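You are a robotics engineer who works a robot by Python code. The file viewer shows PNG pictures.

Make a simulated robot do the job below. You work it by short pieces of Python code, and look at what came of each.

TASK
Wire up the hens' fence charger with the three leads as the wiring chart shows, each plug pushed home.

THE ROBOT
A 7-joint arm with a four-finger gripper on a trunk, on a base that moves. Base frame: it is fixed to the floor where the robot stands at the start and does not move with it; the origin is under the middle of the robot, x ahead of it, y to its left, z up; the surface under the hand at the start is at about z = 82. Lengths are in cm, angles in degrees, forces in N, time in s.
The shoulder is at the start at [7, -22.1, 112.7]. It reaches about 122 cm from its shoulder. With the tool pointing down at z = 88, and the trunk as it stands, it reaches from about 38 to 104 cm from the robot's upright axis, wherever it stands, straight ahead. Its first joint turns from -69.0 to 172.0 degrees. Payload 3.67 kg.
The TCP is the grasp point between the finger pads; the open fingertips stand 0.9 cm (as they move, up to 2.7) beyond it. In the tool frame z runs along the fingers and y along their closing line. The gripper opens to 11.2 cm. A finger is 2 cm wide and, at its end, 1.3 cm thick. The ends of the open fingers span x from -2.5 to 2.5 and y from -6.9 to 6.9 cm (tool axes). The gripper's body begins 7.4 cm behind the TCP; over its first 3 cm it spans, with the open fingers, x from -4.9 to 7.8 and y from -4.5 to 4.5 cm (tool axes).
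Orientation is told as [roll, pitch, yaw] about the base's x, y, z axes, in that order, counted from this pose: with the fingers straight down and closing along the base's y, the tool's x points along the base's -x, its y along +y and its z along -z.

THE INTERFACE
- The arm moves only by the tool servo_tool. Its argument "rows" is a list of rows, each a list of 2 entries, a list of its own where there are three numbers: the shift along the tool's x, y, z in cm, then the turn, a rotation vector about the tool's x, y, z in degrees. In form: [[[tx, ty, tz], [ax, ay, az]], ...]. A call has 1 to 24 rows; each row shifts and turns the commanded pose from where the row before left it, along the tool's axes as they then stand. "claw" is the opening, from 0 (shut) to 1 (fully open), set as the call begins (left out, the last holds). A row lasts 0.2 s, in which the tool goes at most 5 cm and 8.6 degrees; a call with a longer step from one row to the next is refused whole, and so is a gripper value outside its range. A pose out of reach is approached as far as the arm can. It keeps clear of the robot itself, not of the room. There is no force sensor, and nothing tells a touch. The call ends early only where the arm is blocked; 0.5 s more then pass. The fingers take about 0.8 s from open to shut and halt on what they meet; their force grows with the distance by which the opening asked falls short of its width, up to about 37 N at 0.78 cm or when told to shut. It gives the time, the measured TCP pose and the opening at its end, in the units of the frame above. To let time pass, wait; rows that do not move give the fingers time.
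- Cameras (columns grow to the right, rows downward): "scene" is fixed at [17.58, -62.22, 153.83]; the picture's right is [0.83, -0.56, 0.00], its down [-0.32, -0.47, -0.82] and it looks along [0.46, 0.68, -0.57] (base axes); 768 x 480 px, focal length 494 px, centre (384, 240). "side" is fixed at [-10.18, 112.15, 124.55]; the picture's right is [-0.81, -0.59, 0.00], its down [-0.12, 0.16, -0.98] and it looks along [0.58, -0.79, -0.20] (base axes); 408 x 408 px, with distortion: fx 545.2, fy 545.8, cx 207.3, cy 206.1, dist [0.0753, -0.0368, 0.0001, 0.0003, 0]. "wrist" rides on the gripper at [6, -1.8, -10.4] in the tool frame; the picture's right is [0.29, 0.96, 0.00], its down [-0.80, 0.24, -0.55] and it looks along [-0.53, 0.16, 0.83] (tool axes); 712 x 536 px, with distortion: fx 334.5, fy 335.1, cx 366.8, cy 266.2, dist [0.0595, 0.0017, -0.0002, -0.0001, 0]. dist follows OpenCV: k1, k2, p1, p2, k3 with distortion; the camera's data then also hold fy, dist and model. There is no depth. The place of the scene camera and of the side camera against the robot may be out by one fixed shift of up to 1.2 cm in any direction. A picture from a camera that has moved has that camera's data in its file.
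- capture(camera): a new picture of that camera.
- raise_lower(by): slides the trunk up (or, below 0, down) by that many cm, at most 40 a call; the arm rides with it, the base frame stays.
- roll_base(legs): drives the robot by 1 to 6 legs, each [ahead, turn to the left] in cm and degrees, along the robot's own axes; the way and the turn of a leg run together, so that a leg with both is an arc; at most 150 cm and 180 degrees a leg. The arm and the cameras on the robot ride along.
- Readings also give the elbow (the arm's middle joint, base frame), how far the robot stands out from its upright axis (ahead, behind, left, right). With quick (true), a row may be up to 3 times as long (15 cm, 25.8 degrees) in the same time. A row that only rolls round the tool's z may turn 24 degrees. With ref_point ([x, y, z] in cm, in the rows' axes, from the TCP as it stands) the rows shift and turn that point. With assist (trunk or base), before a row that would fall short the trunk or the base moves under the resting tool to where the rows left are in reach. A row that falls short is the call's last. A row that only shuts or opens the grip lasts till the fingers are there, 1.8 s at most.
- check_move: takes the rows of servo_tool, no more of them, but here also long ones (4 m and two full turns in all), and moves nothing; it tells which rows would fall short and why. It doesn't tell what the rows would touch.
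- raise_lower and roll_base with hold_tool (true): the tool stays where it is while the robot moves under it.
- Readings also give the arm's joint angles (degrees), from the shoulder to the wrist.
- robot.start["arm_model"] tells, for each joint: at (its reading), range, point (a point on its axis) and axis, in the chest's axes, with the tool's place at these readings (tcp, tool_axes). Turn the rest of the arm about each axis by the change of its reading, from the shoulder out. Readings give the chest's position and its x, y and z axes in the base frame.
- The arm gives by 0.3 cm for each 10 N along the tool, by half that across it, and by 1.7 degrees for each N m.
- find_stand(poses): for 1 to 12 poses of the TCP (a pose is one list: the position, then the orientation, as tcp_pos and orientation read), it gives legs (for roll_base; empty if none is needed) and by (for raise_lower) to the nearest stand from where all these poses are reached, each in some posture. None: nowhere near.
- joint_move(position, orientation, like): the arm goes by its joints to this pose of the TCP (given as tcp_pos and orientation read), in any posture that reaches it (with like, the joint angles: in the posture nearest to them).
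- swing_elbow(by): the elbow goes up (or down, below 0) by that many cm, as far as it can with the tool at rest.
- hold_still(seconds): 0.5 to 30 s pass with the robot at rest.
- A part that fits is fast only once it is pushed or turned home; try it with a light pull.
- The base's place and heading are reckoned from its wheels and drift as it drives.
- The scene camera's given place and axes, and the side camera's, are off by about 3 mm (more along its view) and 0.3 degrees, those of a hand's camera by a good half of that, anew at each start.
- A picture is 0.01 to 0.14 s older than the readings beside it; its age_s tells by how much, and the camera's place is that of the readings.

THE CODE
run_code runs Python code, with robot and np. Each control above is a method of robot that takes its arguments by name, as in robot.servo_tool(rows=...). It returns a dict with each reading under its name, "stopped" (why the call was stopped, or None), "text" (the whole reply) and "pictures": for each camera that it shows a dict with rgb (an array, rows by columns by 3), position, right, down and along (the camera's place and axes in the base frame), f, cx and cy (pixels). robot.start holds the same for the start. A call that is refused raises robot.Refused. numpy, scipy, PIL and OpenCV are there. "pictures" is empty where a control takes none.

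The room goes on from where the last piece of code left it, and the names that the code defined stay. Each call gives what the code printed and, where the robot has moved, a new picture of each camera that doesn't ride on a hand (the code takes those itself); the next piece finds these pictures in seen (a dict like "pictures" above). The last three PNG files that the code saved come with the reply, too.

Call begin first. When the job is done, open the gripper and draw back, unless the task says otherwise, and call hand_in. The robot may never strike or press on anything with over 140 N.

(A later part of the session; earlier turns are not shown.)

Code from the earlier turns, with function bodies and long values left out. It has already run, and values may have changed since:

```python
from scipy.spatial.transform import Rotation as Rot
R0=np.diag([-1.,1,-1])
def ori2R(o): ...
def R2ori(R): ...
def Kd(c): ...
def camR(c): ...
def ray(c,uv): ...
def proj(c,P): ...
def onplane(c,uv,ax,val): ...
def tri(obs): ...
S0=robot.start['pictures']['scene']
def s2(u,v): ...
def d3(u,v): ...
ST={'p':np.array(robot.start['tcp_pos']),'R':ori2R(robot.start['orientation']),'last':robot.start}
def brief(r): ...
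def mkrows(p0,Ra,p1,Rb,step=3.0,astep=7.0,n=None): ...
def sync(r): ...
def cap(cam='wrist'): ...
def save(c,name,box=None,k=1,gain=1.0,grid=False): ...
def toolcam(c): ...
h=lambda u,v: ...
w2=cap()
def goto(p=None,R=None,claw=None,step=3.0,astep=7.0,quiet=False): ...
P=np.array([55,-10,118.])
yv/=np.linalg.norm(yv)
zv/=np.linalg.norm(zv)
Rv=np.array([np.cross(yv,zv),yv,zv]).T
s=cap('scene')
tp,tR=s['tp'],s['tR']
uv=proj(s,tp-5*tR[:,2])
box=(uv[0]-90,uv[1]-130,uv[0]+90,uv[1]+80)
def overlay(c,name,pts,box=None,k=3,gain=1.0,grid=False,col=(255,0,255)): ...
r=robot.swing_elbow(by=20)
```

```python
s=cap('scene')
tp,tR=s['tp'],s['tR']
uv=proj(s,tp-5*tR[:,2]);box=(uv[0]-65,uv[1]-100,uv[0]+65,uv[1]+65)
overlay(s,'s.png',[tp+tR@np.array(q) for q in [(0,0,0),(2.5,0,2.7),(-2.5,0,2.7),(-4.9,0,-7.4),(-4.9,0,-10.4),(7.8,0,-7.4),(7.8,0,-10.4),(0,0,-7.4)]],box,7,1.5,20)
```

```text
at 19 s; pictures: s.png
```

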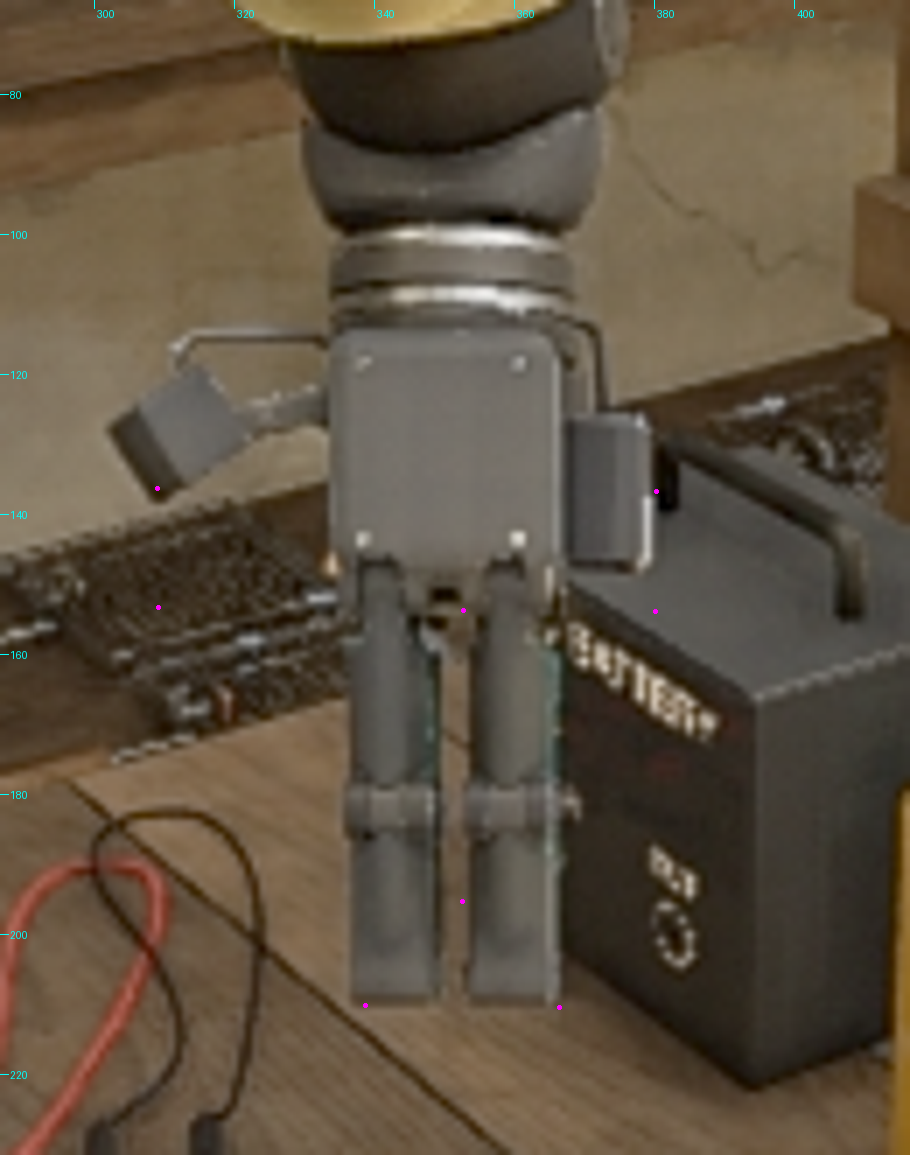

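```python
AM=robot.start['arm_model']
q0=np.array(AM['at']);JP=np.array(AM['point']);JA=np.array(AM['axis']);JA/=np.linalg.norm(JA,axis=1)[:,None];RNG=np.array(AM['range'])
def fk(q,heading=0,chest=(0,0,112.7)):
    R=Rot.from_euler('z',heading,degrees=True).as_matrix();t=np.array(chest,float);pts=[]
    for i in range(7):
        pts.append(R@JP[i]+t)
        Ri=Rot.from_rotvec(JA[i]*np.radians(q[i]-q0[i])).as_matrix()
        t=t+R@(JP[i]-Ri@JP[i]);R=R@Ri
    return R@np.array(AM['tcp'])+t,R@np.array(AM['tool_axes']).T,pts
from scipy.optimize import least_squares
def ik(p,R,qi,heading=0,chest=(0,0,112.7),wq=0.003):
    def f(q):
        pp,RR,_=fk(q,heading,chest)
        return np.r_[pp-p,np.degrees(Rot.from_matrix(RR@R.T).as_rotvec())*.5,wq*(q-qi)]
    s=least_squares(f,np.clip(qi,RNG[:,0]+1,RNG[:,1]-1),bounds=(RNG[:,0],RNG[:,1]))
    return s.x,np.linalg.norm(s.fun[:6])
def Rt(yaw=0,lean=0,tilt=0):
    # yaw: pin direction; lean>0: wrist toward +y (about the pin axis); tilt>0: wrist back from the panel
    return Rot.from_euler('z',yaw,degrees=True).as_matrix()@Rot.from_euler('x',-lean,degrees=True).as_matrix()@Rot.from_euler('y',-tilt,degrees=True).as_matrix()@R0
print(Rt(0,40,0)[:,2],Rt(0,0,20)[:,2])
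poses={'blk1':([60.5,38.5,85],Rt(-122)),'blk2':([64,37,85],Rt(-122)),'OUT':([78.3,31.4,88.8],Rt(0,-45)),'POWER':([78.3,17,88.9],Rt(0,42)),'red1':([52,41.5,85],Rt(-134)),'red2':([55,39,85],Rt(-134)),'LOW':([78.3,3.3,89.4],Rt(0,0,10)),'ROD':([78.3,-36.4,89.4],Rt()),'g':([60,-9,85],Rt(74))}
for hd in (0,20,35):
    print('heading',hd)
    for k,(pp,R) in poses.items():
        qi=q0.copy();qi[6]=np.clip(42-np.degrees(np.arctan2(-R[1,0],-R[0,0])),-170,170)
        q,e=ik(np.array(pp),R,qi,hd);print('  ',k,np.round(q),round(e,2))
```

```text
[ 0.   -0.64 -0.77] [ 0.34  0.   -0.94]
heading 0
   blk1 [126. -23.  42.  84. -18. -43. 172.] 6.24
   blk2 [125. -23.  40.  80. -19. -46. 172.] 5.0
   OUT [110.   1.  50.  80.  -8. -24.  22.] 0.0
   POWER [114. -23.  35.  61. -53. -91.  59.] 0.0
   red1 [133. -23.  43.  95.  -1. -31. 172.] 11.18
   red2 [133. -23.  41.  94.  -2. -33. 172.] 9.68
   LOW [135. -10.  19.  96. -21. -30.  37.] 0.0
   ROD [135.  24.   8.  95. -33. -44.  13.] 0.0
   g [141.  -2.  15. 122. -22. -21. -40.] 0.0
heading 20
   blk1 [135. -23.  21.  94.   1. -36. 172.] 0.16
   blk2 [133. -20.  20.  92.  -3. -38. 172.] 0.0
   OUT [116.  24.  41.  95. -11. -16.  25.] 0.0
   POWER [124. -18.   6.  79. -29. -74.  53.] 0.0
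   red1 [139. -23.  25. 102.  14. -30. 172.] 5.03
   red2 [138. -23.  23. 101.  13. -31. 172.] 3.64
   LOW [140.   4.   3. 109. -22. -23.  39.] 0.0
   ROD [152.  38. -18. 105. -35. -39.  13.] 0.0
   g [146.   9.  -4. 132. -23. -14. -41.] 0.0
heading 35
   blk1 [136. -12.  11. 104.   2. -31. 172.] 0.0
   blk2 [134.  -9.  10. 102.  -2. -32. 172.] 0.0
   OUT [125.  41.  29. 104. -14. -12.  27.] 0.0
   POWER [127.  -6.  -3.  90. -29. -67.  55.] 0.0
   red1 [141. -23.  12. 108.  23. -30. 172.] 0.97
   red2 [140. -22.   9. 108.  21. -30. 172.] 0.0
   LOW [146.  13. -12. 117. -22. -18.  37.] 0.0
   ROD [167.  41. -45. 109. -31. -35.   6.] 0.0
   g [151.  18. -23. 139. -24.  -9. -44.] 0.0
at 19 s; pictures: none, as the robot has not moved
```

```python
print('table corner',onplane(*s2(388,422),2,82.3),'edge',onplane(*s2(765,958),2,82.3),'leg foot',onplane(*s2(525,815),2,0))
poses['HEN']=([78.3,-20.4,89.4],Rt())
for hd,ch in ((45,(0,0)),(55,(0,0)),(20,(0,25)),(0,(0,35))):
    print('heading',hd,ch)
    for k,(pp,R) in poses.items():
        qi=np.array([140,5,10,100,-15,-35,0.]);qi[6]=np.clip(30-np.degrees(np.arctan2(-R[1,0],-R[0,0])),-165,165)
        q,e=ik(np.array(pp),R,qi,hd,(ch[0],ch[1],112.7));print('  ',k,np.round(q),round(e,2))
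```

```text
table corner [39.44 64.21 82.3 ] edge [ 39.9  -28.78  82.3 ] leg foot [44.23 56.87  0.  ]
heading 45 (0, 0)
   blk1 [137.  -4.   4. 110.   1. -27. 172.] 0.0
   blk2 [136.  -1.   3. 108.  -3. -28. 172.] 0.0
   OUT [136.  51.  16. 109. -13. -10.  24.] 0.0
   POWER [128.  -5. -17.  97. -20. -61.  49.] 0.0
   red1 [140. -18.   4. 113.  24. -27. 172.] 0.0
   red2 [140. -14.   3. 114.  20. -26. 172.] 0.0
   LOW [150.  18. -25. 121. -17. -15.  30.] 0.0
   ROD [170.  38. -63. 110. -13. -31. -13.] 0.0
   g [156.  23. -37. 142. -21.  -6. -51.] 0.0
   HEN [164.  34. -47. 117. -21. -29.   9.] 0.0
heading 55 (0, 0)
   blk1 [139.   3.  -4. 115.  -0. -24. 172.] 0.0
   blk2 [139.   7.  -6. 114.  -2. -25. 171.] 0.0
   OUT [153.  59.  -4. 113. -15.  -9.  24.] 0.0
   POWER [130.   2. -25. 102. -20. -56.  48.] 0.0
   red1 [140.  -9.  -2. 119.  23. -23. 172.] 0.0
   red2 [140.  -5.  -4. 120.  18. -22. 172.] 0.0
   LOW [156.  24. -38. 124. -17. -13.  27.] 0.0
   ROD [170.  38. -81. 110.   8. -31. -34.] 0.01
   g [163.  28. -54. 144. -23.  -4. -54.] 0.0
   HEN [170.  35. -64. 118. -12. -27.  -3.] 0.0
heading 20 (0, 25)
   blk1 [141.  -7.  13. 120.  -8. -21. 164.] 0.0
   blk2 [140.  -4.  11. 117. -10. -23. 162.] 0.0
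   OUT [127.  46.  28. 107. -11. -23.  10.] 0.0
   POWER [131. -15. -12. 101. -27. -50.  42.] 0.0
   red1 [146. -15.  18. 126.   5. -17. 172.] 0.0
   red2 [144. -11.  15. 125.   0. -17. 172.] 0.0
   LOW [147.  21. -14. 114. -26. -20.  19.] 0.0
   ROD [157.  48. -35.  88. -28. -47. -14.] 0.0
   g [155.  28. -31. 130. -31. -16. -63.] 0.0
   HEN [153.  39. -27. 101. -28. -40.  -1.] 0.0
heading 0 (0, 35)
   blk1 [140. -12.  23. 116. -13. -24. 159.] 0.0
   blk2 [138. -11.  21. 112. -14. -27. 157.] 0.0
   OUT [117.  31.  40.  97.  -6. -33.   2.] 0.0
   POWER [130. -23.  -2.  93. -31. -52.  38.] 0.0
   red1 [146. -18.  27. 124.  -6. -18. 172.] 0.0
   red2 [144. -15.  25. 122. -10. -20. 172.] 0.0
   LOW [138.  16.   3. 103. -27. -27.  14.] 0.0
   ROD [130.  41.  -2.  69. -28. -57. -19.] 0.0
   g [145.  25. -11. 118. -33. -25. -67.] 0.0
   HEN [135.  32.  -2.  85. -28. -48.  -6.] 0.0
at 19 s; pictures: none, as the robot has not moved
```

```python
r=goto([60,20,108],R0,claw=0.6)
r=robot.roll_base(legs=[[0,50]],hold_tool=True);print(r['text']);sync(r)
```

```text
t 20.8 tcp [60.1, 20.25, 107.81] ori [0.0, 0.1, -0.3] open 6.73 stopped None j [145.2, -4.3, 49.1, 99.7, -27.9, -56.7, 61.4]
  err [ 0.1   0.25 -0.19] [ 0.   0.1 -0.3] ["joints allow a turn about the tool's z of: [60.0, -260.0]"]
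clock: 31.0
tcp_pos: [60.28, 20.15, 107.92]
orientation: [0.0, -0.1, 0.0]
opening: 6.73
joint angles: [169.6, 42.5, 12.2, 126.9, -51.1, -62.4, 86.7]
elbow: [54.48, -23.13, 150.24]
trunk travel left (down, up): [-57.5, 26.5]
robot x, y, heading: [0.03, -0.11, 50.0]
stands out: [60.8, 28.0, 30.0, 66.4]
chest position: [-0.01, 0.03, 112.57]
chest axes: [[0.6452, 0.764, -0.0003], [-0.764, 0.6452, 0.0002], [0.0003, 0.0001, 1.0]]
at 31 s; pictures: scene, side
```

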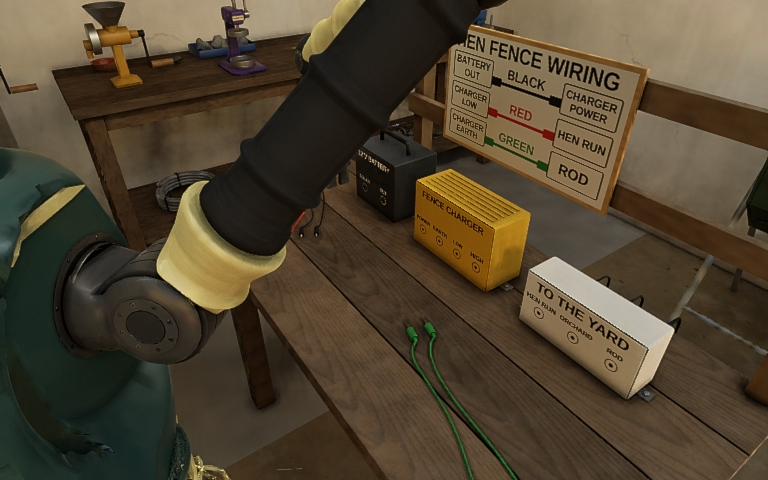

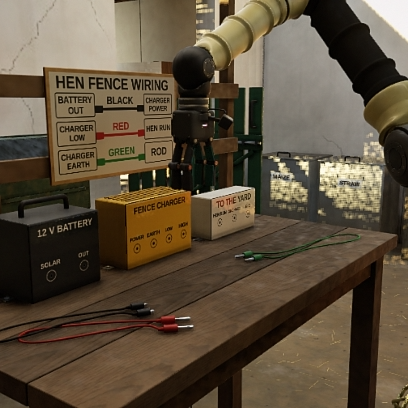

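```python
V=[]
def look(p,R,claw=1.0):
    r=goto(p,R,claw=claw)
    if r['bad']: return None
    ST['last']=robot.hold_still(seconds=0.5)
    c=cap();V.append(c);return c
r=robot.swing_elbow(by=8);sync(r);brief(r)
look([68,24,93],Rt(0,0,35))
look([70,14,92],Rt(0,35,25))
look([70,27,92],Rt(0,-40,25))
for i,c in enumerate(V): save(c,f'v{i}.png',k=2,gain=1.3)
```

```text
t 31.5 tcp [60.28, 20.1, 107.92] ori [-0.1, -0.1, 0.0] open 6.73 stopped None j [169.6, 42.5, 12.2, 126.9, -51.1, -62.4, 86.7]
t 33.2 tcp [67.91, 24.09, 93.12] ori [-0.1, -34.7, -0.2] open 11.13 stopped None j [150.1, 19.3, 4.4, 132.0, -106.5, -42.0, 139.3]
  err [-0.09  0.09  0.12] [-0.08  0.3  -0.26] ["joints allow a turn about the tool's z of: [40.0, -160.0]"]
t 35.3 tcp [69.78, 14.3, 91.71] ori [-37.6, -20.1, 14.5] open 11.13 stopped None j [144.8, 15.0, -0.5, 125.3, -75.5, -56.4, 99.1]
  err [-0.22  0.3  -0.29] [ 0.04  0.17 -0.44] ["joints allow a turn about the tool's z of: [90.0, -270.0]"]
t 38.5 tcp [69.89, 26.94, 91.98] ori [43.0, -18.7, -16.7] open 11.13 stopped None j [151.1, 59.7, 8.9, 134.3, -146.4, -38.4, 156.4]
  err [-0.11 -0.06 -0.02] [0.24 0.13 0.05] ["joints allow a turn about the tool's z of: [40.0, -350.0]"]
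at 39 s; pictures: scene, side, v0.png, v1.png, v2.png
```

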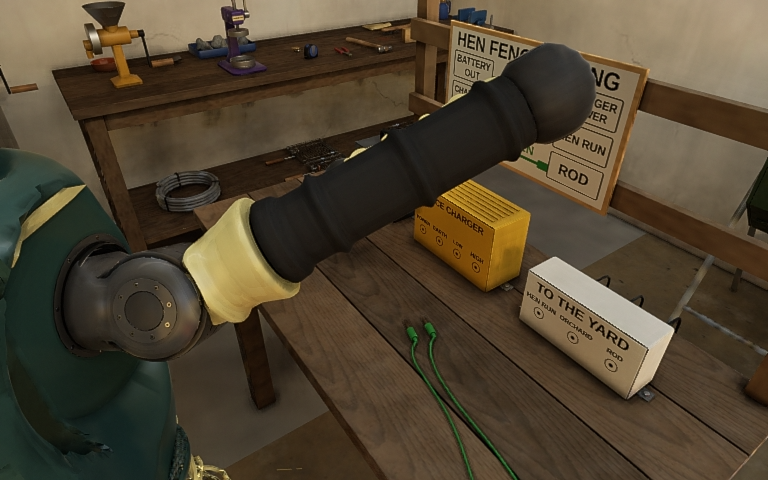

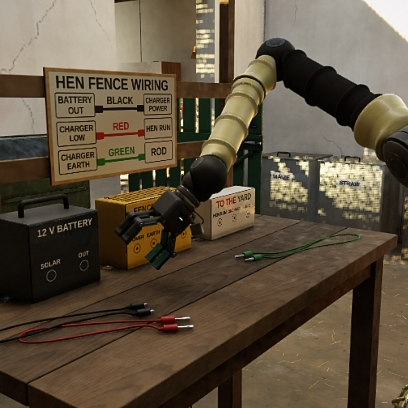

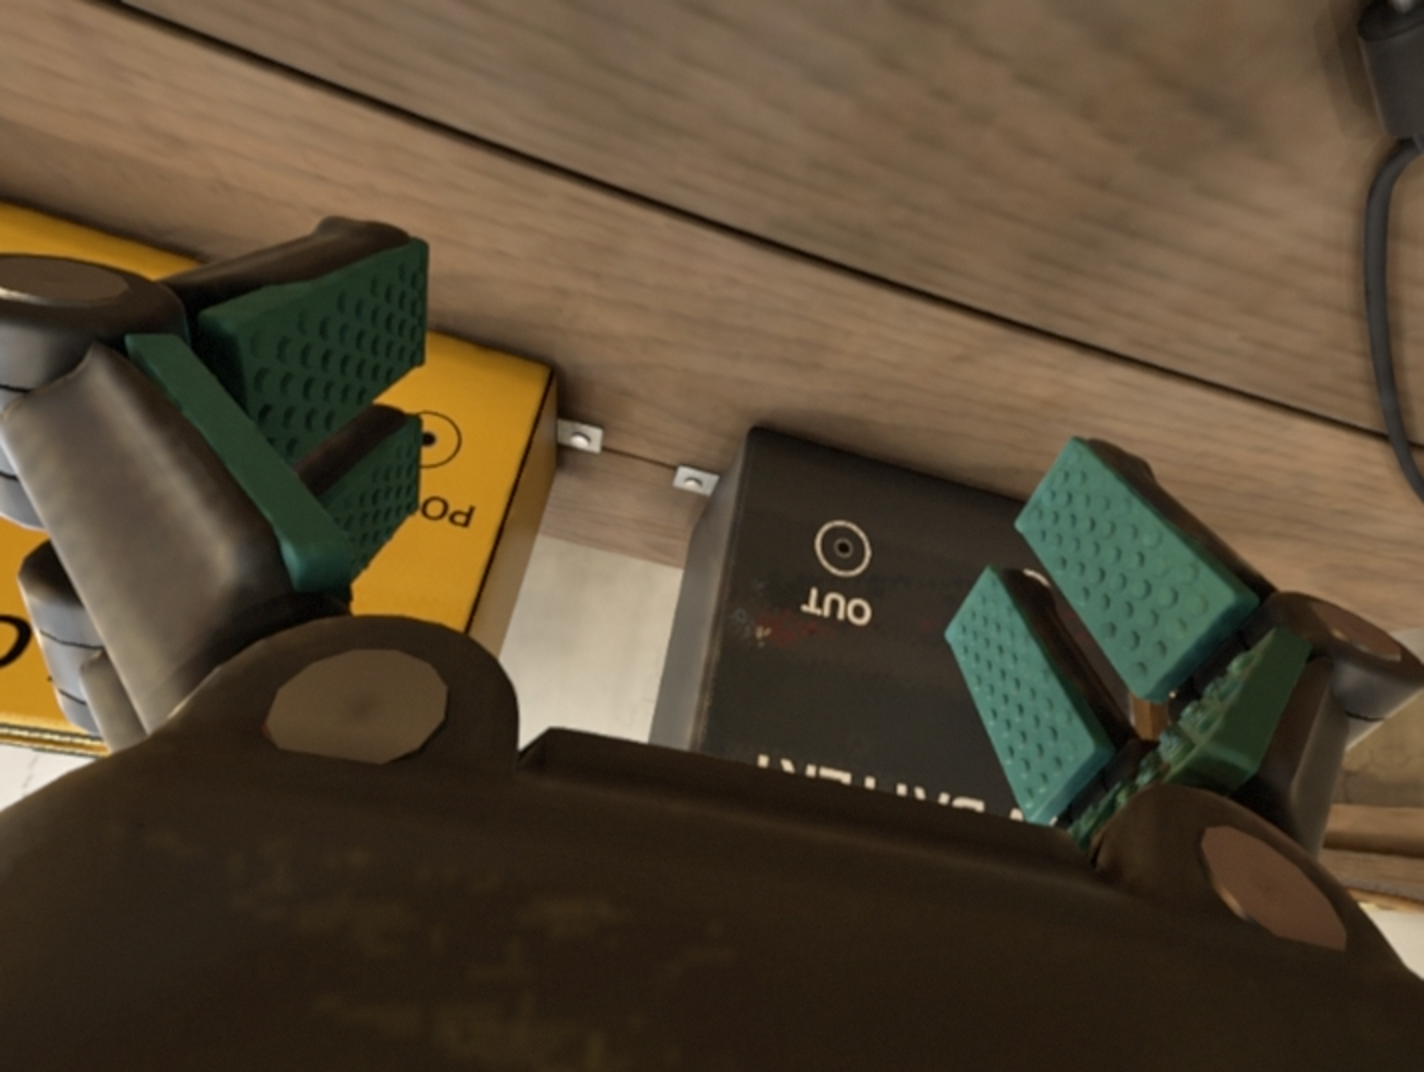

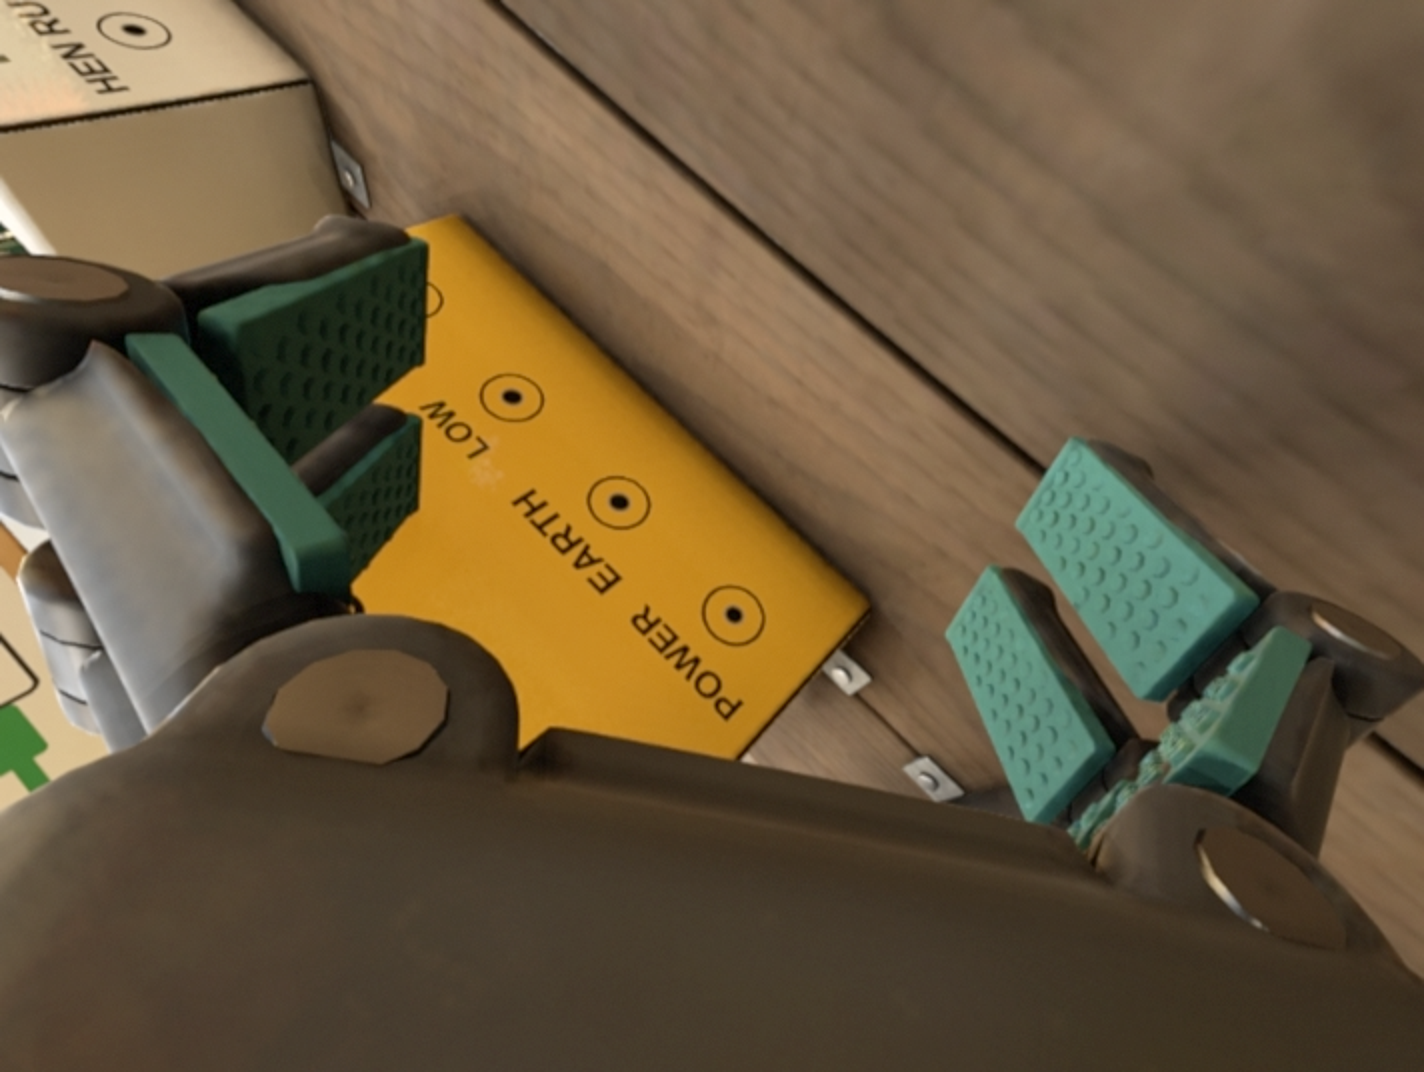

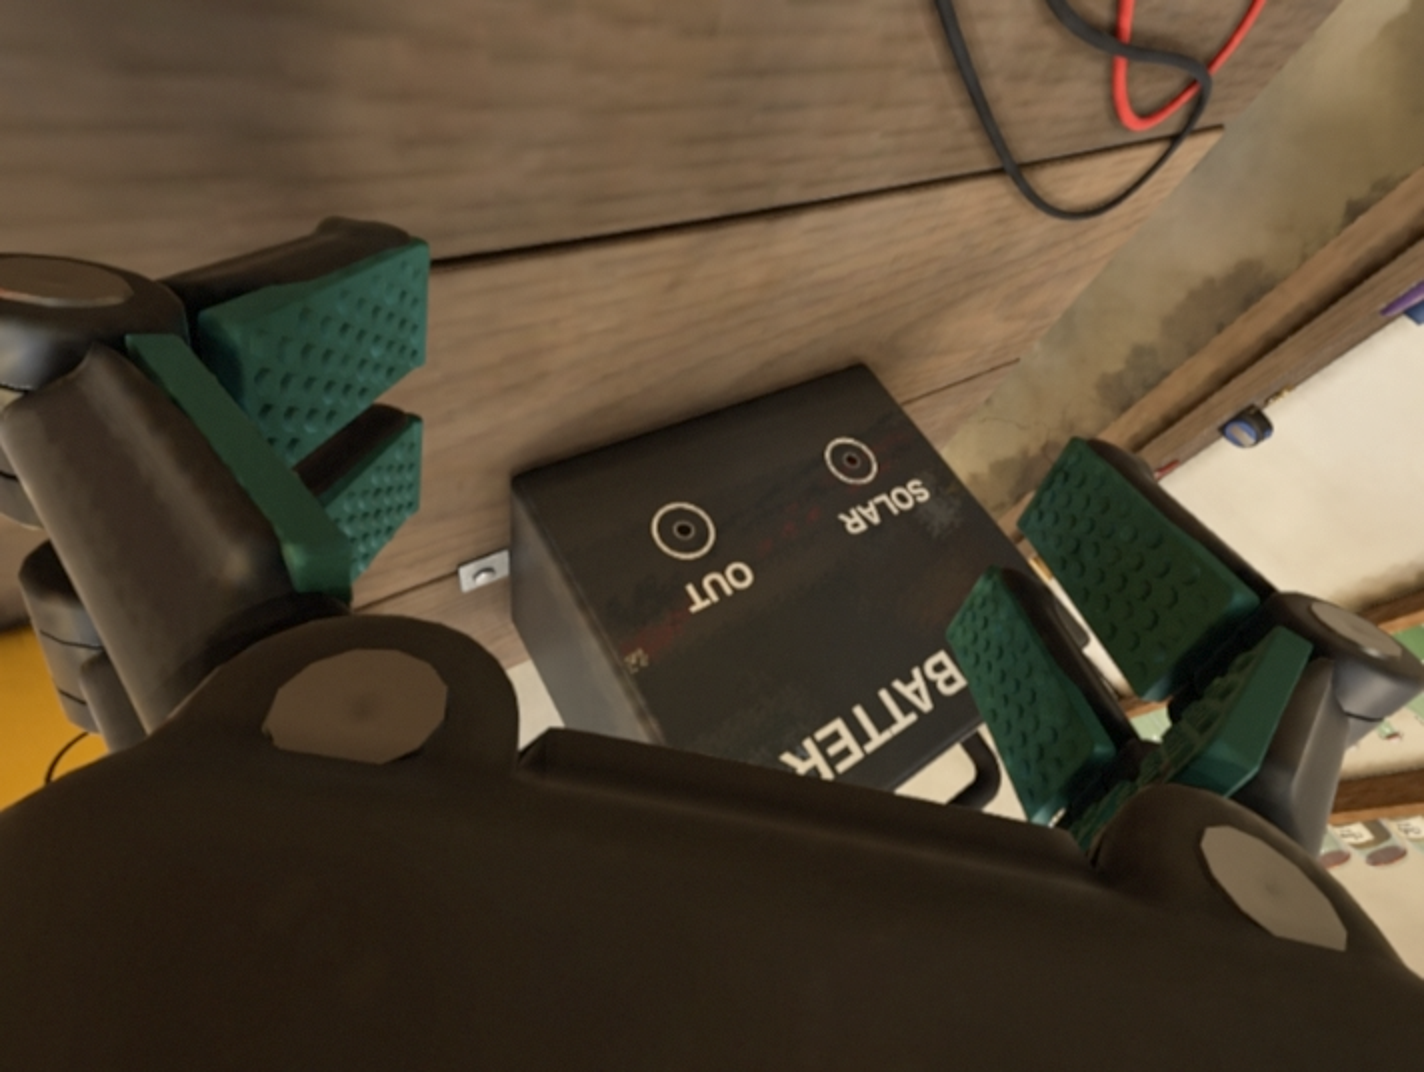

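```python
look([73,29,92],Rt(0,-45,0))
look([72,30,91],Rt(0,0,0))
look([70,30,91],Rt(-30,0,10))
look([72,14,91],Rt(0,0,0))
look([73,16,92],Rt(0,42,0))
look([70,12,91],Rt(25,0,15))
from scipy.ndimage import map_coordinates
SOCK={'OUT':np.array([82.05,32.86,87.26]),'SOLAR':np.array([82.,42,87.3]),'POWER':np.array([82.05,15.6,87.3]),'EARTH':np.array([82.,9.4,87.3]),'LOW':np.array([82.,3.3,87.3]),'HIGH':np.array([82.,-2.7,87.3]),'HEN':np.array([82.1,-20.45,87.3]),'ROD':np.array([82.1,-36.43,87.3]),'ORCH':np.array([82.1,-28.45,87.3])}
def ringfit(c,P,light=False,rng=1.6,rad=(1.15,1.5)):
    g=c['rgb'].astype(float).mean(2)
    X=(P-np.array(c['position']))@camR(c).T
    if X[2]<3: return None
    uv=proj(c,P)
    if not(12<uv[0]<700 and 12<uv[1]<520): return None
    n=161;ys=np.linspace(-4,4,n);Y,Z=np.meshgrid(ys,ys)
    Q=np.c_[np.full(n*n,P[0]),P[1]+Y.ravel(),P[2]+Z.ravel()]
    U=proj(c,Q);I=map_coordinates(g,[U[:,1],U[:,0]],order=1,mode='nearest').reshape(n,n)
    I=np.log(I+10)*(1 if light else -1)
    th=np.linspace(0,2*np.pi,48,endpoint=False)
    def prof(y,z,r):
        f=lambda rr:map_coordinates(I,[(z+rr*np.sin(th)+4)*20,(y+rr*np.cos(th)+4)*20],order=1)
        return np.minimum(f(r)-f(r+.25),f(r)-f(r-.25))
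    def score(x):
        return np.mean(np.clip(prof(*x),-.1,.6))
    best=max(((score((y,z,1.3)),y,z) for y in np.arange(-rng,rng+.01,.1) for z in np.arange(-rng,rng+.01,.1)))
    from scipy.optimize import minimize
    def sc2(x):
        y,z,r=x
        f=lambda rr:map_coordinates(I,[(z+rr*np.sin(th)+4)*20,(y+rr*np.cos(th)+4)*20],order=3,prefilter=False)
        return -np.mean(np.clip(f(r)-.5*f(r+.2)-.5*f(r-.2),-.1,1.2))
    o=minimize(sc2,[best[1],best[2],1.3],method='Nelder-Mead',options={'initial_simplex':np.array([best[1],best[2],1.3])+np.r_[np.zeros((1,3)),np.eye(3)*.05],'xatol':1e-3})
    y,z,r=o.x;frac=np.mean(prof(y,z,r)>.04)
    C=P+np.array([0,y,z])
    return proj(c,C),C,r,frac
OBS=[]
for i,c in enumerate(V):
    for k,P in SOCK.items():
        o=ringfit(c,P,light=k in('OUT','SOLAR'))
        if o is not None and o[3]>0.6:
            print(i,k,o[0],o[1],round(o[2],3),round(o[3],2));OBS.append((i,k,o[0],o[3]))
```

```text
t 41.0 tcp [72.74, 28.82, 92.02] ori [45.0, -0.3, 0.0] open 11.13 stopped None j [152.2, 43.4, -6.3, 120.5, -120.7, 10.9, 137.8]
  err [-0.26 -0.18  0.02] [-0.  -0.3  0. ] ["joints allow a turn about the tool's z of: [50.0, -350.0]"]
t 43.6 tcp [72.08, 29.87, 91.14] ori [3.1, 0.3, -0.3] open 11.13 stopped None j [134.1, -16.6, -32.0, 110.5, -125.1, 45.6, 172.9]
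  err [ 0.08 -0.13  0.14] [ 3.1   0.29 -0.31] ["joints allow a turn about the tool's z of: [0.0, -360.0]"]
STOPPED/SHORT None ["out of reach, approached as far as the arm can: row 1 (row 1: the arm would meet the robot's body; short by 0.4 cm and 6.0 degrees)", "joints allow a turn about the tool's z of: [0.0, -360.0]"]
t 44.7 tcp [72.1, 29.98, 91.07] ori [3.0, 0.2, -0.2] open 11.13 stopped None j [134.1, -16.6, -31.9, 110.5, -125.1, 45.5, 172.9]
t 46.4 tcp [72.04, 13.94, 90.93] ori [0.3, -0.5, 0.0] open 11.13 stopped None j [137.7, -8.6, -38.0, 121.7, -126.5, 38.7, 157.8]
  err [ 0.04 -0.06 -0.07] [ 0.3 -0.5  0. ] ["joints allow a turn about the tool's z of: [20.0, -360.0]"]
STOPPED/SHORT None ["out of reach, approached as far as the arm can: row 3 (row 3: the arm would meet the robot's body; short by 0.4 cm and 7.0 degrees)", "joints allow a turn about the tool's z of: [0.0, -360.0]"]
t 47.6 tcp [72.38, 14.54, 91.27] ori [-14.4, -0.2, -0.1] open 11.13 stopped None j [130.2, -18.7, -42.4, 117.1, -136.6, 44.9, 171.5]
t 49.1 tcp [69.87, 12.19, 90.83] ori [0.1, -15.1, 25.2] open 11.13 stopped None j [152.8, 9.6, -25.2, 132.7, -130.4, 5.3, 129.6]
  err [-0.13  0.19 -0.17] [ 0.13 -0.05  0.23] ["joints allow a turn about the tool's z of: [70.0, -330.0]"]
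0 OUT [421.   273.55] [82.05 31.52 87.13] 1.131 1.0
0 POWER [213.13 219.32] [82.05 14.51 87.03] 1.13 0.65
1 POWER [366.39 307.  ] [82.05 14.42 87.04] 1.146 1.0
1 EARTH [309.15 250.7 ] [82.    8.24 87.02] 1.146 1.0
1 LOW [255.69 198.32] [82.    2.02 86.97] 1.156 1.0
2 OUT [341.18 264.59] [82.05 31.46 87.22] 1.124 1.0
2 SOLAR [425.11 229.9 ] [82.   40.19 87.31] 1.112 1.0
3 OUT [299.78 323.72] [82.05 31.24 87.39] 1.105 1.0
4 OUT [343.01 360.  ] [82.05 31.52 87.44] 1.112 1.0
4 SOLAR [470.42 382.16] [82.  40.2 87.6] 1.107 1.0
6 OUT [440.65 394.07] [82.05 31.08 87.2 ] 1.023 0.6
6 POWER [279.5  316.56] [82.05 14.27 87.17] 1.136 1.0
6 EARTH [189.29 273.89] [82.    8.17 87.15] 1.11 0.62
at 50 s; pictures: scene, side
```

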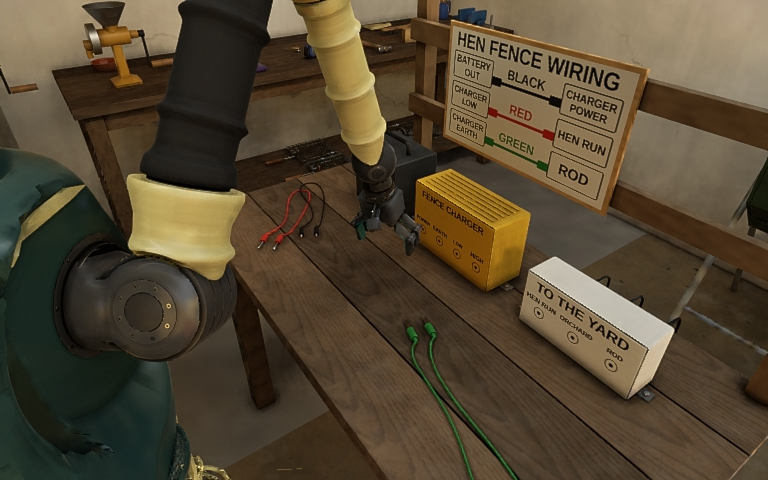

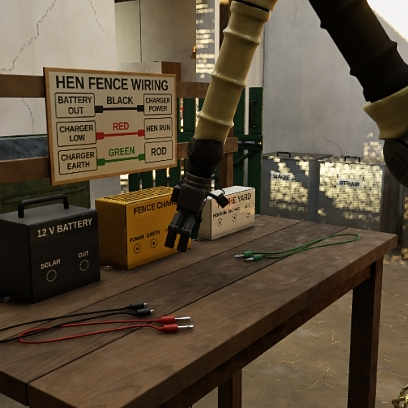

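```python
def corr(c,he):
    # he: shift (camera axes, cm) and turn (camera axes, deg) of the true mount
    d=dict(c);M=camR(c)
    d['position']=np.array(c['position'])+M.T@he[:3]
    M2=Rot.from_rotvec(np.radians(he[3:6])).as_matrix()@M
    d['right'],d['down'],d['along']=M2
    return d
def bundle(OBS,VV,he0=np.zeros(6),sig=(.17,.2)):
    names=sorted({o[1] for o in OBS})
    def f(x):
        he=x[:6];P=dict(zip(names,x[6:].reshape(-1,3)));res=[]
        for i,k,uv,fr in OBS: res+=list((proj(corr(VV[i],he),P[k])-uv)/(0.6 if fr>.9 else 1.5))
        res+=list((he[:3]-he0[:3])/sig[0])+list((he[3:]-he0[3:])/sig[1])
        for k in names: res+=list((P[k]-SOCK[k])/3)
        return np.array(res)
    s=least_squares(f,np.r_[he0,np.concatenate([SOCK[k] for k in names])])
    cov=np.linalg.inv(s.jac.T@s.jac)
    return s.x[:6],dict(zip(names,s.x[6:].reshape(-1,3))),s.fun,np.sqrt(np.diag(cov))
O2=[o for o in OBS if not(o[0]==6 and o[1]=='OUT')]
he,P,res,sd=bundle(O2,V);print(he,sd[:6]);print(P);print(res[:2*len(O2)]*.6);print(sd[6:])
for hd,zc in ((50,112.7),(50,100),(50,90),(40,100),(40,90)):
    print('heading',hd,zc)
    for k,(pp,R) in poses.items():
        qi=np.array([130,10,10,105,-15,-45,0.]);qi[6]=np.clip(30-np.degrees(np.arctan2(-R[1,0],-R[0,0])),-160,160)
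        q,e=ik(np.array(pp),R,qi,hd,(0,0,zc));print('  ',k,np.round(q),round(e,2),'elbow',np.round(fk(q,hd,(0,0,zc))[2][3]))
```

```text
[-0.08  0.02  0.11  0.06  0.12  0.03] [0.1  0.11 0.11 0.16 0.16 0.17]
{'EARTH': array([82.21,  8.14, 87.06]), 'LOW': array([81.45,  2.41, 87.4 ]), 'OUT': array([82.61, 31.55, 86.98]), 'POWER': array([82.43, 14.33, 86.99]), 'SOLAR': array([82.7 , 40.57, 87.02])}
[-0.11  0.02 -0.09  0.13 -0.08  0.23 -0.07  0.11  0.    0.   -0.37  0.05 -0.09  0.09  0.23 -0.03  0.16 -0.02  0.09 -0.04  0.04 -0.26  0.06 -0.24]
[0.21 0.1  0.13 2.29 1.54 1.19 0.14 0.08 0.08 0.12 0.08 0.09 0.19 0.16 0.15]
heading 50 112.7
   blk1 [138.  -1.   0. 113.   1. -25. 172.] 0.0 elbow [ 45.  20. 149.]
   blk2 [137.   3.  -1. 111.  -3. -26. 172.] 0.0 elbow [ 48.  18. 148.]
   OUT [143.  55.   7. 111. -15. -10.  25.] 0.0 elbow [ 67. -20. 135.]
   POWER [129.  -0. -20.  99. -22. -59.  50.] 0.0 elbow [ 49.  23. 143.]
   red1 [140. -14.   1. 116.  24. -25. 172.] 0.0 elbow [ 34.  26. 149.]
   red2 [140. -10.  -1. 117.  19. -24. 172.] 0.0 elbow [ 38.  24. 150.]
   LOW [153.  21. -31. 123. -17. -14.  29.] 0.0 elbow [ 53.  -3. 154.]
   ROD [170.  38. -72. 110.  -2. -31. -24.] 0.0 elbow [ 53. -25. 151.]
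   g [159.  26. -45. 143. -22.  -5. -52.] 0.0 elbow [ 52. -11. 155.]
   HEN [169.  35. -55. 118. -20. -28.   6.] 0.0 elbow [ 53. -22. 152.]
heading 50 100
   blk1 [150.  -1.   0. 112.   1. -37. 172.] 0.0 elbow [ 40.  14. 143.]
   blk2 [149.   3.  -1. 111.  -3. -38. 172.] 0.0 elbow [ 43.  12. 143.]
   OUT [158.  49.   1. 112. -10. -18.  28.] 0.0 elbow [ 62. -22. 130.]
   POWER [140.  -1. -21. 100. -23. -68.  45.] 0.0 elbow [ 45.  19. 138.]
   red1 [153. -16.  -1. 116.  24. -38. 172.] 0.0 elbow [ 27.  20. 143.]
   red2 [152. -12.  -2. 117.  19. -37. 172.] 0.0 elbow [ 31.  19. 143.]
   LOW [165.  17. -33. 121. -17. -29.  28.] 0.0 elbow [ 44.  -8. 147.]
   ROD [170.  27. -75. 109.   4. -43. -29.] 0.0 elbow [ 47. -19. 144.]
   g [170.  10. -50. 143.   4. -24. -78.] 0.0 elbow [ 37.  -8. 150.]
   HEN [170.  22. -58. 116.  -4. -40.  -8.] 0.0 elbow [ 45. -16. 146.]
heading 50 90
   blk1 [157.  -1.   0. 110.   1. -48. 172.] 0.0 elbow [ 36.   9. 137.]
   blk2 [156.   3.  -1. 108.  -3. -49. 172.] 0.0 elbow [ 39.   8. 136.]
   OUT [166.  44.  -1. 110.  -6. -26.  31.] 0.0 elbow [ 57. -22. 125.]
   POWER [147.  -1. -21.  97. -24. -76.  41.] 0.0 elbow [ 42.  15. 132.]
   red1 [161. -18.  -3. 113.  23. -50. 172.] 0.0 elbow [ 22.  16. 136.]
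   red2 [160. -13.  -4. 114.  19. -48. 172.] 0.0 elbow [ 26.  15. 136.]
   LOW [170.   9. -35. 117.  -6. -40.  18.] 0.0 elbow [ 37.  -6. 140.]
   ROD [170.  20. -77. 105.   7. -54. -32.] 0.0 elbow [ 43. -15. 137.]
   g [170.  -5. -56. 139.  17. -41. -92.] 0.0 elbow [ 27.   1. 141.]
   HEN [170.  13. -62. 112.   3. -51. -14.] 0.0 elbow [ 40. -11. 139.]
heading 40 100
   blk1 [147.  -7.   9. 107.   1. -40. 172.] 0.0 elbow [ 39.  13. 141.]
   blk2 [146.  -3.   8. 105.  -2. -41. 172.] 0.0 elbow [ 42.  11. 141.]
   OUT [144.  42.  18. 107.  -8. -19.  29.] 0.0 elbow [ 61. -22. 130.]
   POWER [138.  -7. -11.  94. -23. -72.  46.] 0.0 elbow [ 45.  16. 136.]
   red1 [153. -22.   7. 110.  25. -41. 172.] 0.0 elbow [ 26.  19. 141.]
   red2 [152. -18.   6. 111.  20. -40. 172.] 0.0 elbow [ 29.  17. 142.]
   LOW [160.  14. -19. 118. -18. -31.  31.] 0.0 elbow [ 44. -10. 146.]
   ROD [170.  27. -57. 108.  -8. -44. -15.] 0.0 elbow [ 44. -26. 144.]
   g [170.  13. -32. 140. -12. -25. -57.] 0.0 elbow [ 37. -15. 149.]
   HEN [170.  26. -40. 114. -18. -42.   9.] 0.0 elbow [ 44. -24. 145.]
heading 40 90
   blk1 [154.  -6.   9. 104.   1. -50. 172.] 0.0 elbow [ 35.   8. 135.]
   blk2 [153.  -2.   8. 102.  -2. -51. 172.] 0.0 elbow [ 38.   7. 135.]
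   OUT [152.  39.  16. 105.  -5. -26.  32.] 0.0 elbow [ 57. -22. 125.]
   POWER [144.  -6. -11.  91. -23. -79.  42.] 0.0 elbow [ 42.  13. 130.]
   red1 [160. -23.   6. 107.  25. -52. 172.] 0.0 elbow [ 21.  16. 134.]
   red2 [159. -18.   5. 108.  20. -51. 172.] 0.0 elbow [ 25.  14. 135.]
   LOW [168.  13. -18. 114. -17. -42.  30.] 0.0 elbow [ 39. -13. 139.]
   ROD [170.  19. -60. 105.  -1. -54. -21.] 0.0 elbow [ 40. -21. 137.]
   g [170.  -7. -41. 136.  18. -42. -87.] 0.0 elbow [ 26.  -2. 141.]
   HEN [170.  15. -45. 111.  -4. -52.  -4.] 0.0 elbow [ 38. -18. 138.]
at 50 s; pictures: none, as the robot has not moved
```

```python
HE=he.copy();SOCK.update({k:P[k] for k in('OUT','POWER','SOLAR','EARTH')})
r=goto([64,16,106])
r=robot.raise_lower(by=-18,hold_tool=True);brief(r);print(r['chest position'],r['elbow']);sync(r)
tgt=np.array([63,30,106.]);Rg=Rt(-60)
q,e=ik(tgt,Rg,np.array([150,5,0,110,-5,-45,110.]),50,(0,0,r['chest position'][2]));print(q,e)
r=robot.joint_move(position=tgt.tolist(),orientation=R2ori(Rg).tolist(),like=q.tolist());print(r['text']);sync(r)
```

```text
t 51.2 tcp [63.71, 15.79, 105.74] ori [0.1, -15.1, 24.9] open 11.13 stopped None j [163.6, -15.1, -29.8, 134.5, -134.7, 29.6, 143.1]
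  err [-0.29 -0.21 -0.26] [ 0.13 -0.05 -0.07] ["joints allow a turn about the tool's z of: [0.0, -340.0]"]
t 51.9 tcp [63.7, 15.71, 105.91] ori [0.1, -15.3, 24.8] open 11.13 stopped None j [164.1, -15.3, -29.9, 134.3, -135.5, 30.3, 143.9]
[-0.07, -0.06, 112.16] [23.31, 11.7, 159.92]
[160.99   6.12  -3.84 116.26  -6.46 -44.48 108.98] 0.0002316851808711297
clock: 56.4
tcp_pos: [62.99, 29.95, 106.1]
orientation: [-0.1, -0.4, -60.2]
opening: 11.13
joint angles: [161.0, 4.2, -4.7, 116.0, -3.9, -44.9, 106.9]
elbow: [37.62, 3.81, 159.53]
trunk travel left (down, up): [-56.8, 27.2]
robot x, y, heading: [0.03, -0.11, 50.0]
stands out: [71.7, 28.0, 30.0, 33.9]
chest position: [0.03, -0.01, 111.87]
chest axes: [[0.6453, 0.7639, -0.0001], [-0.7639, 0.6453, 0.0004], [0.0004, -0.0002, 1.0]]
at 56 s; pictures: scene, side
```

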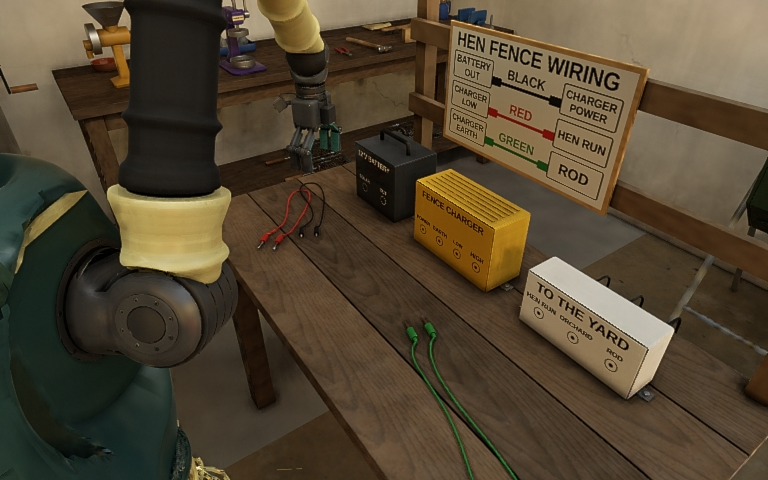

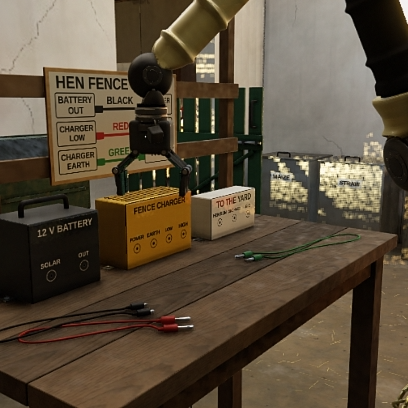

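```python
r=goto([64,39,110],Rt(-90))
r=robot.raise_lower(by=-16);brief(r);print(r['chest position'],r['elbow']);sync(r)
VB=[]
def look(p,R,claw=1.0,L=None):
    r=goto(p,R,claw=claw)
    if r['bad']: return None
    ST['last']=robot.hold_still(seconds=0.5)
    c=corr(cap(),HE)
    if L is not None: L.append(c)
    return c
look([63,40,93],Rt(-90),L=VB)
look([63,36,92],Rt(-118),L=VB)
for i,c in enumerate(VB): save(c,f'v{i}.png',k=2,gain=1.3)
```

```text
t 57.8 tcp [64.0, 39.21, 110.16] ori [-0.1, 0.1, -89.9] open 11.13 stopped None j [156.4, -5.9, -6.8, 104.0, 10.4, -53.4, 129.6]
  err [0.   0.21 0.16] [0.1 0.1 0.1] ["joints allow a turn about the tool's z of: [40.0, -360.0]"]
t 60.3 tcp [64.08, 39.24, 94.03] ori [-0.2, 0.3, -89.8] open 11.13 stopped None j [156.4, -5.4, -6.3, 104.2, 9.7, -53.0, 130.0]
[-0.01, 0.03, 96.07] [33.85, 12.56, 142.45]
t 61.0 tcp [63.08, 39.75, 92.77] ori [-0.2, 0.3, -89.7] open 11.13 stopped None j [155.9, -6.1, -5.6, 105.0, 10.4, -51.6, 130.5]
  err [ 0.08 -0.25 -0.23] [0.3 0.2 0.3] ["joints allow a turn about the tool's z of: [30.0, -360.0]"]
t 62.9 tcp [62.75, 35.78, 92.07] ori [-0.1, 0.4, -118.0] open 11.13 stopped None j [157.2, -11.0, -12.1, 110.0, 19.4, -50.7, 148.3]
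  err [-0.25 -0.22  0.07] [ 0.4 -0.1  0. ] ["joints allow a turn about the tool's z of: [10.0, -360.0]"]
at 63 s; pictures: scene, side, v0.png, v1.png
```

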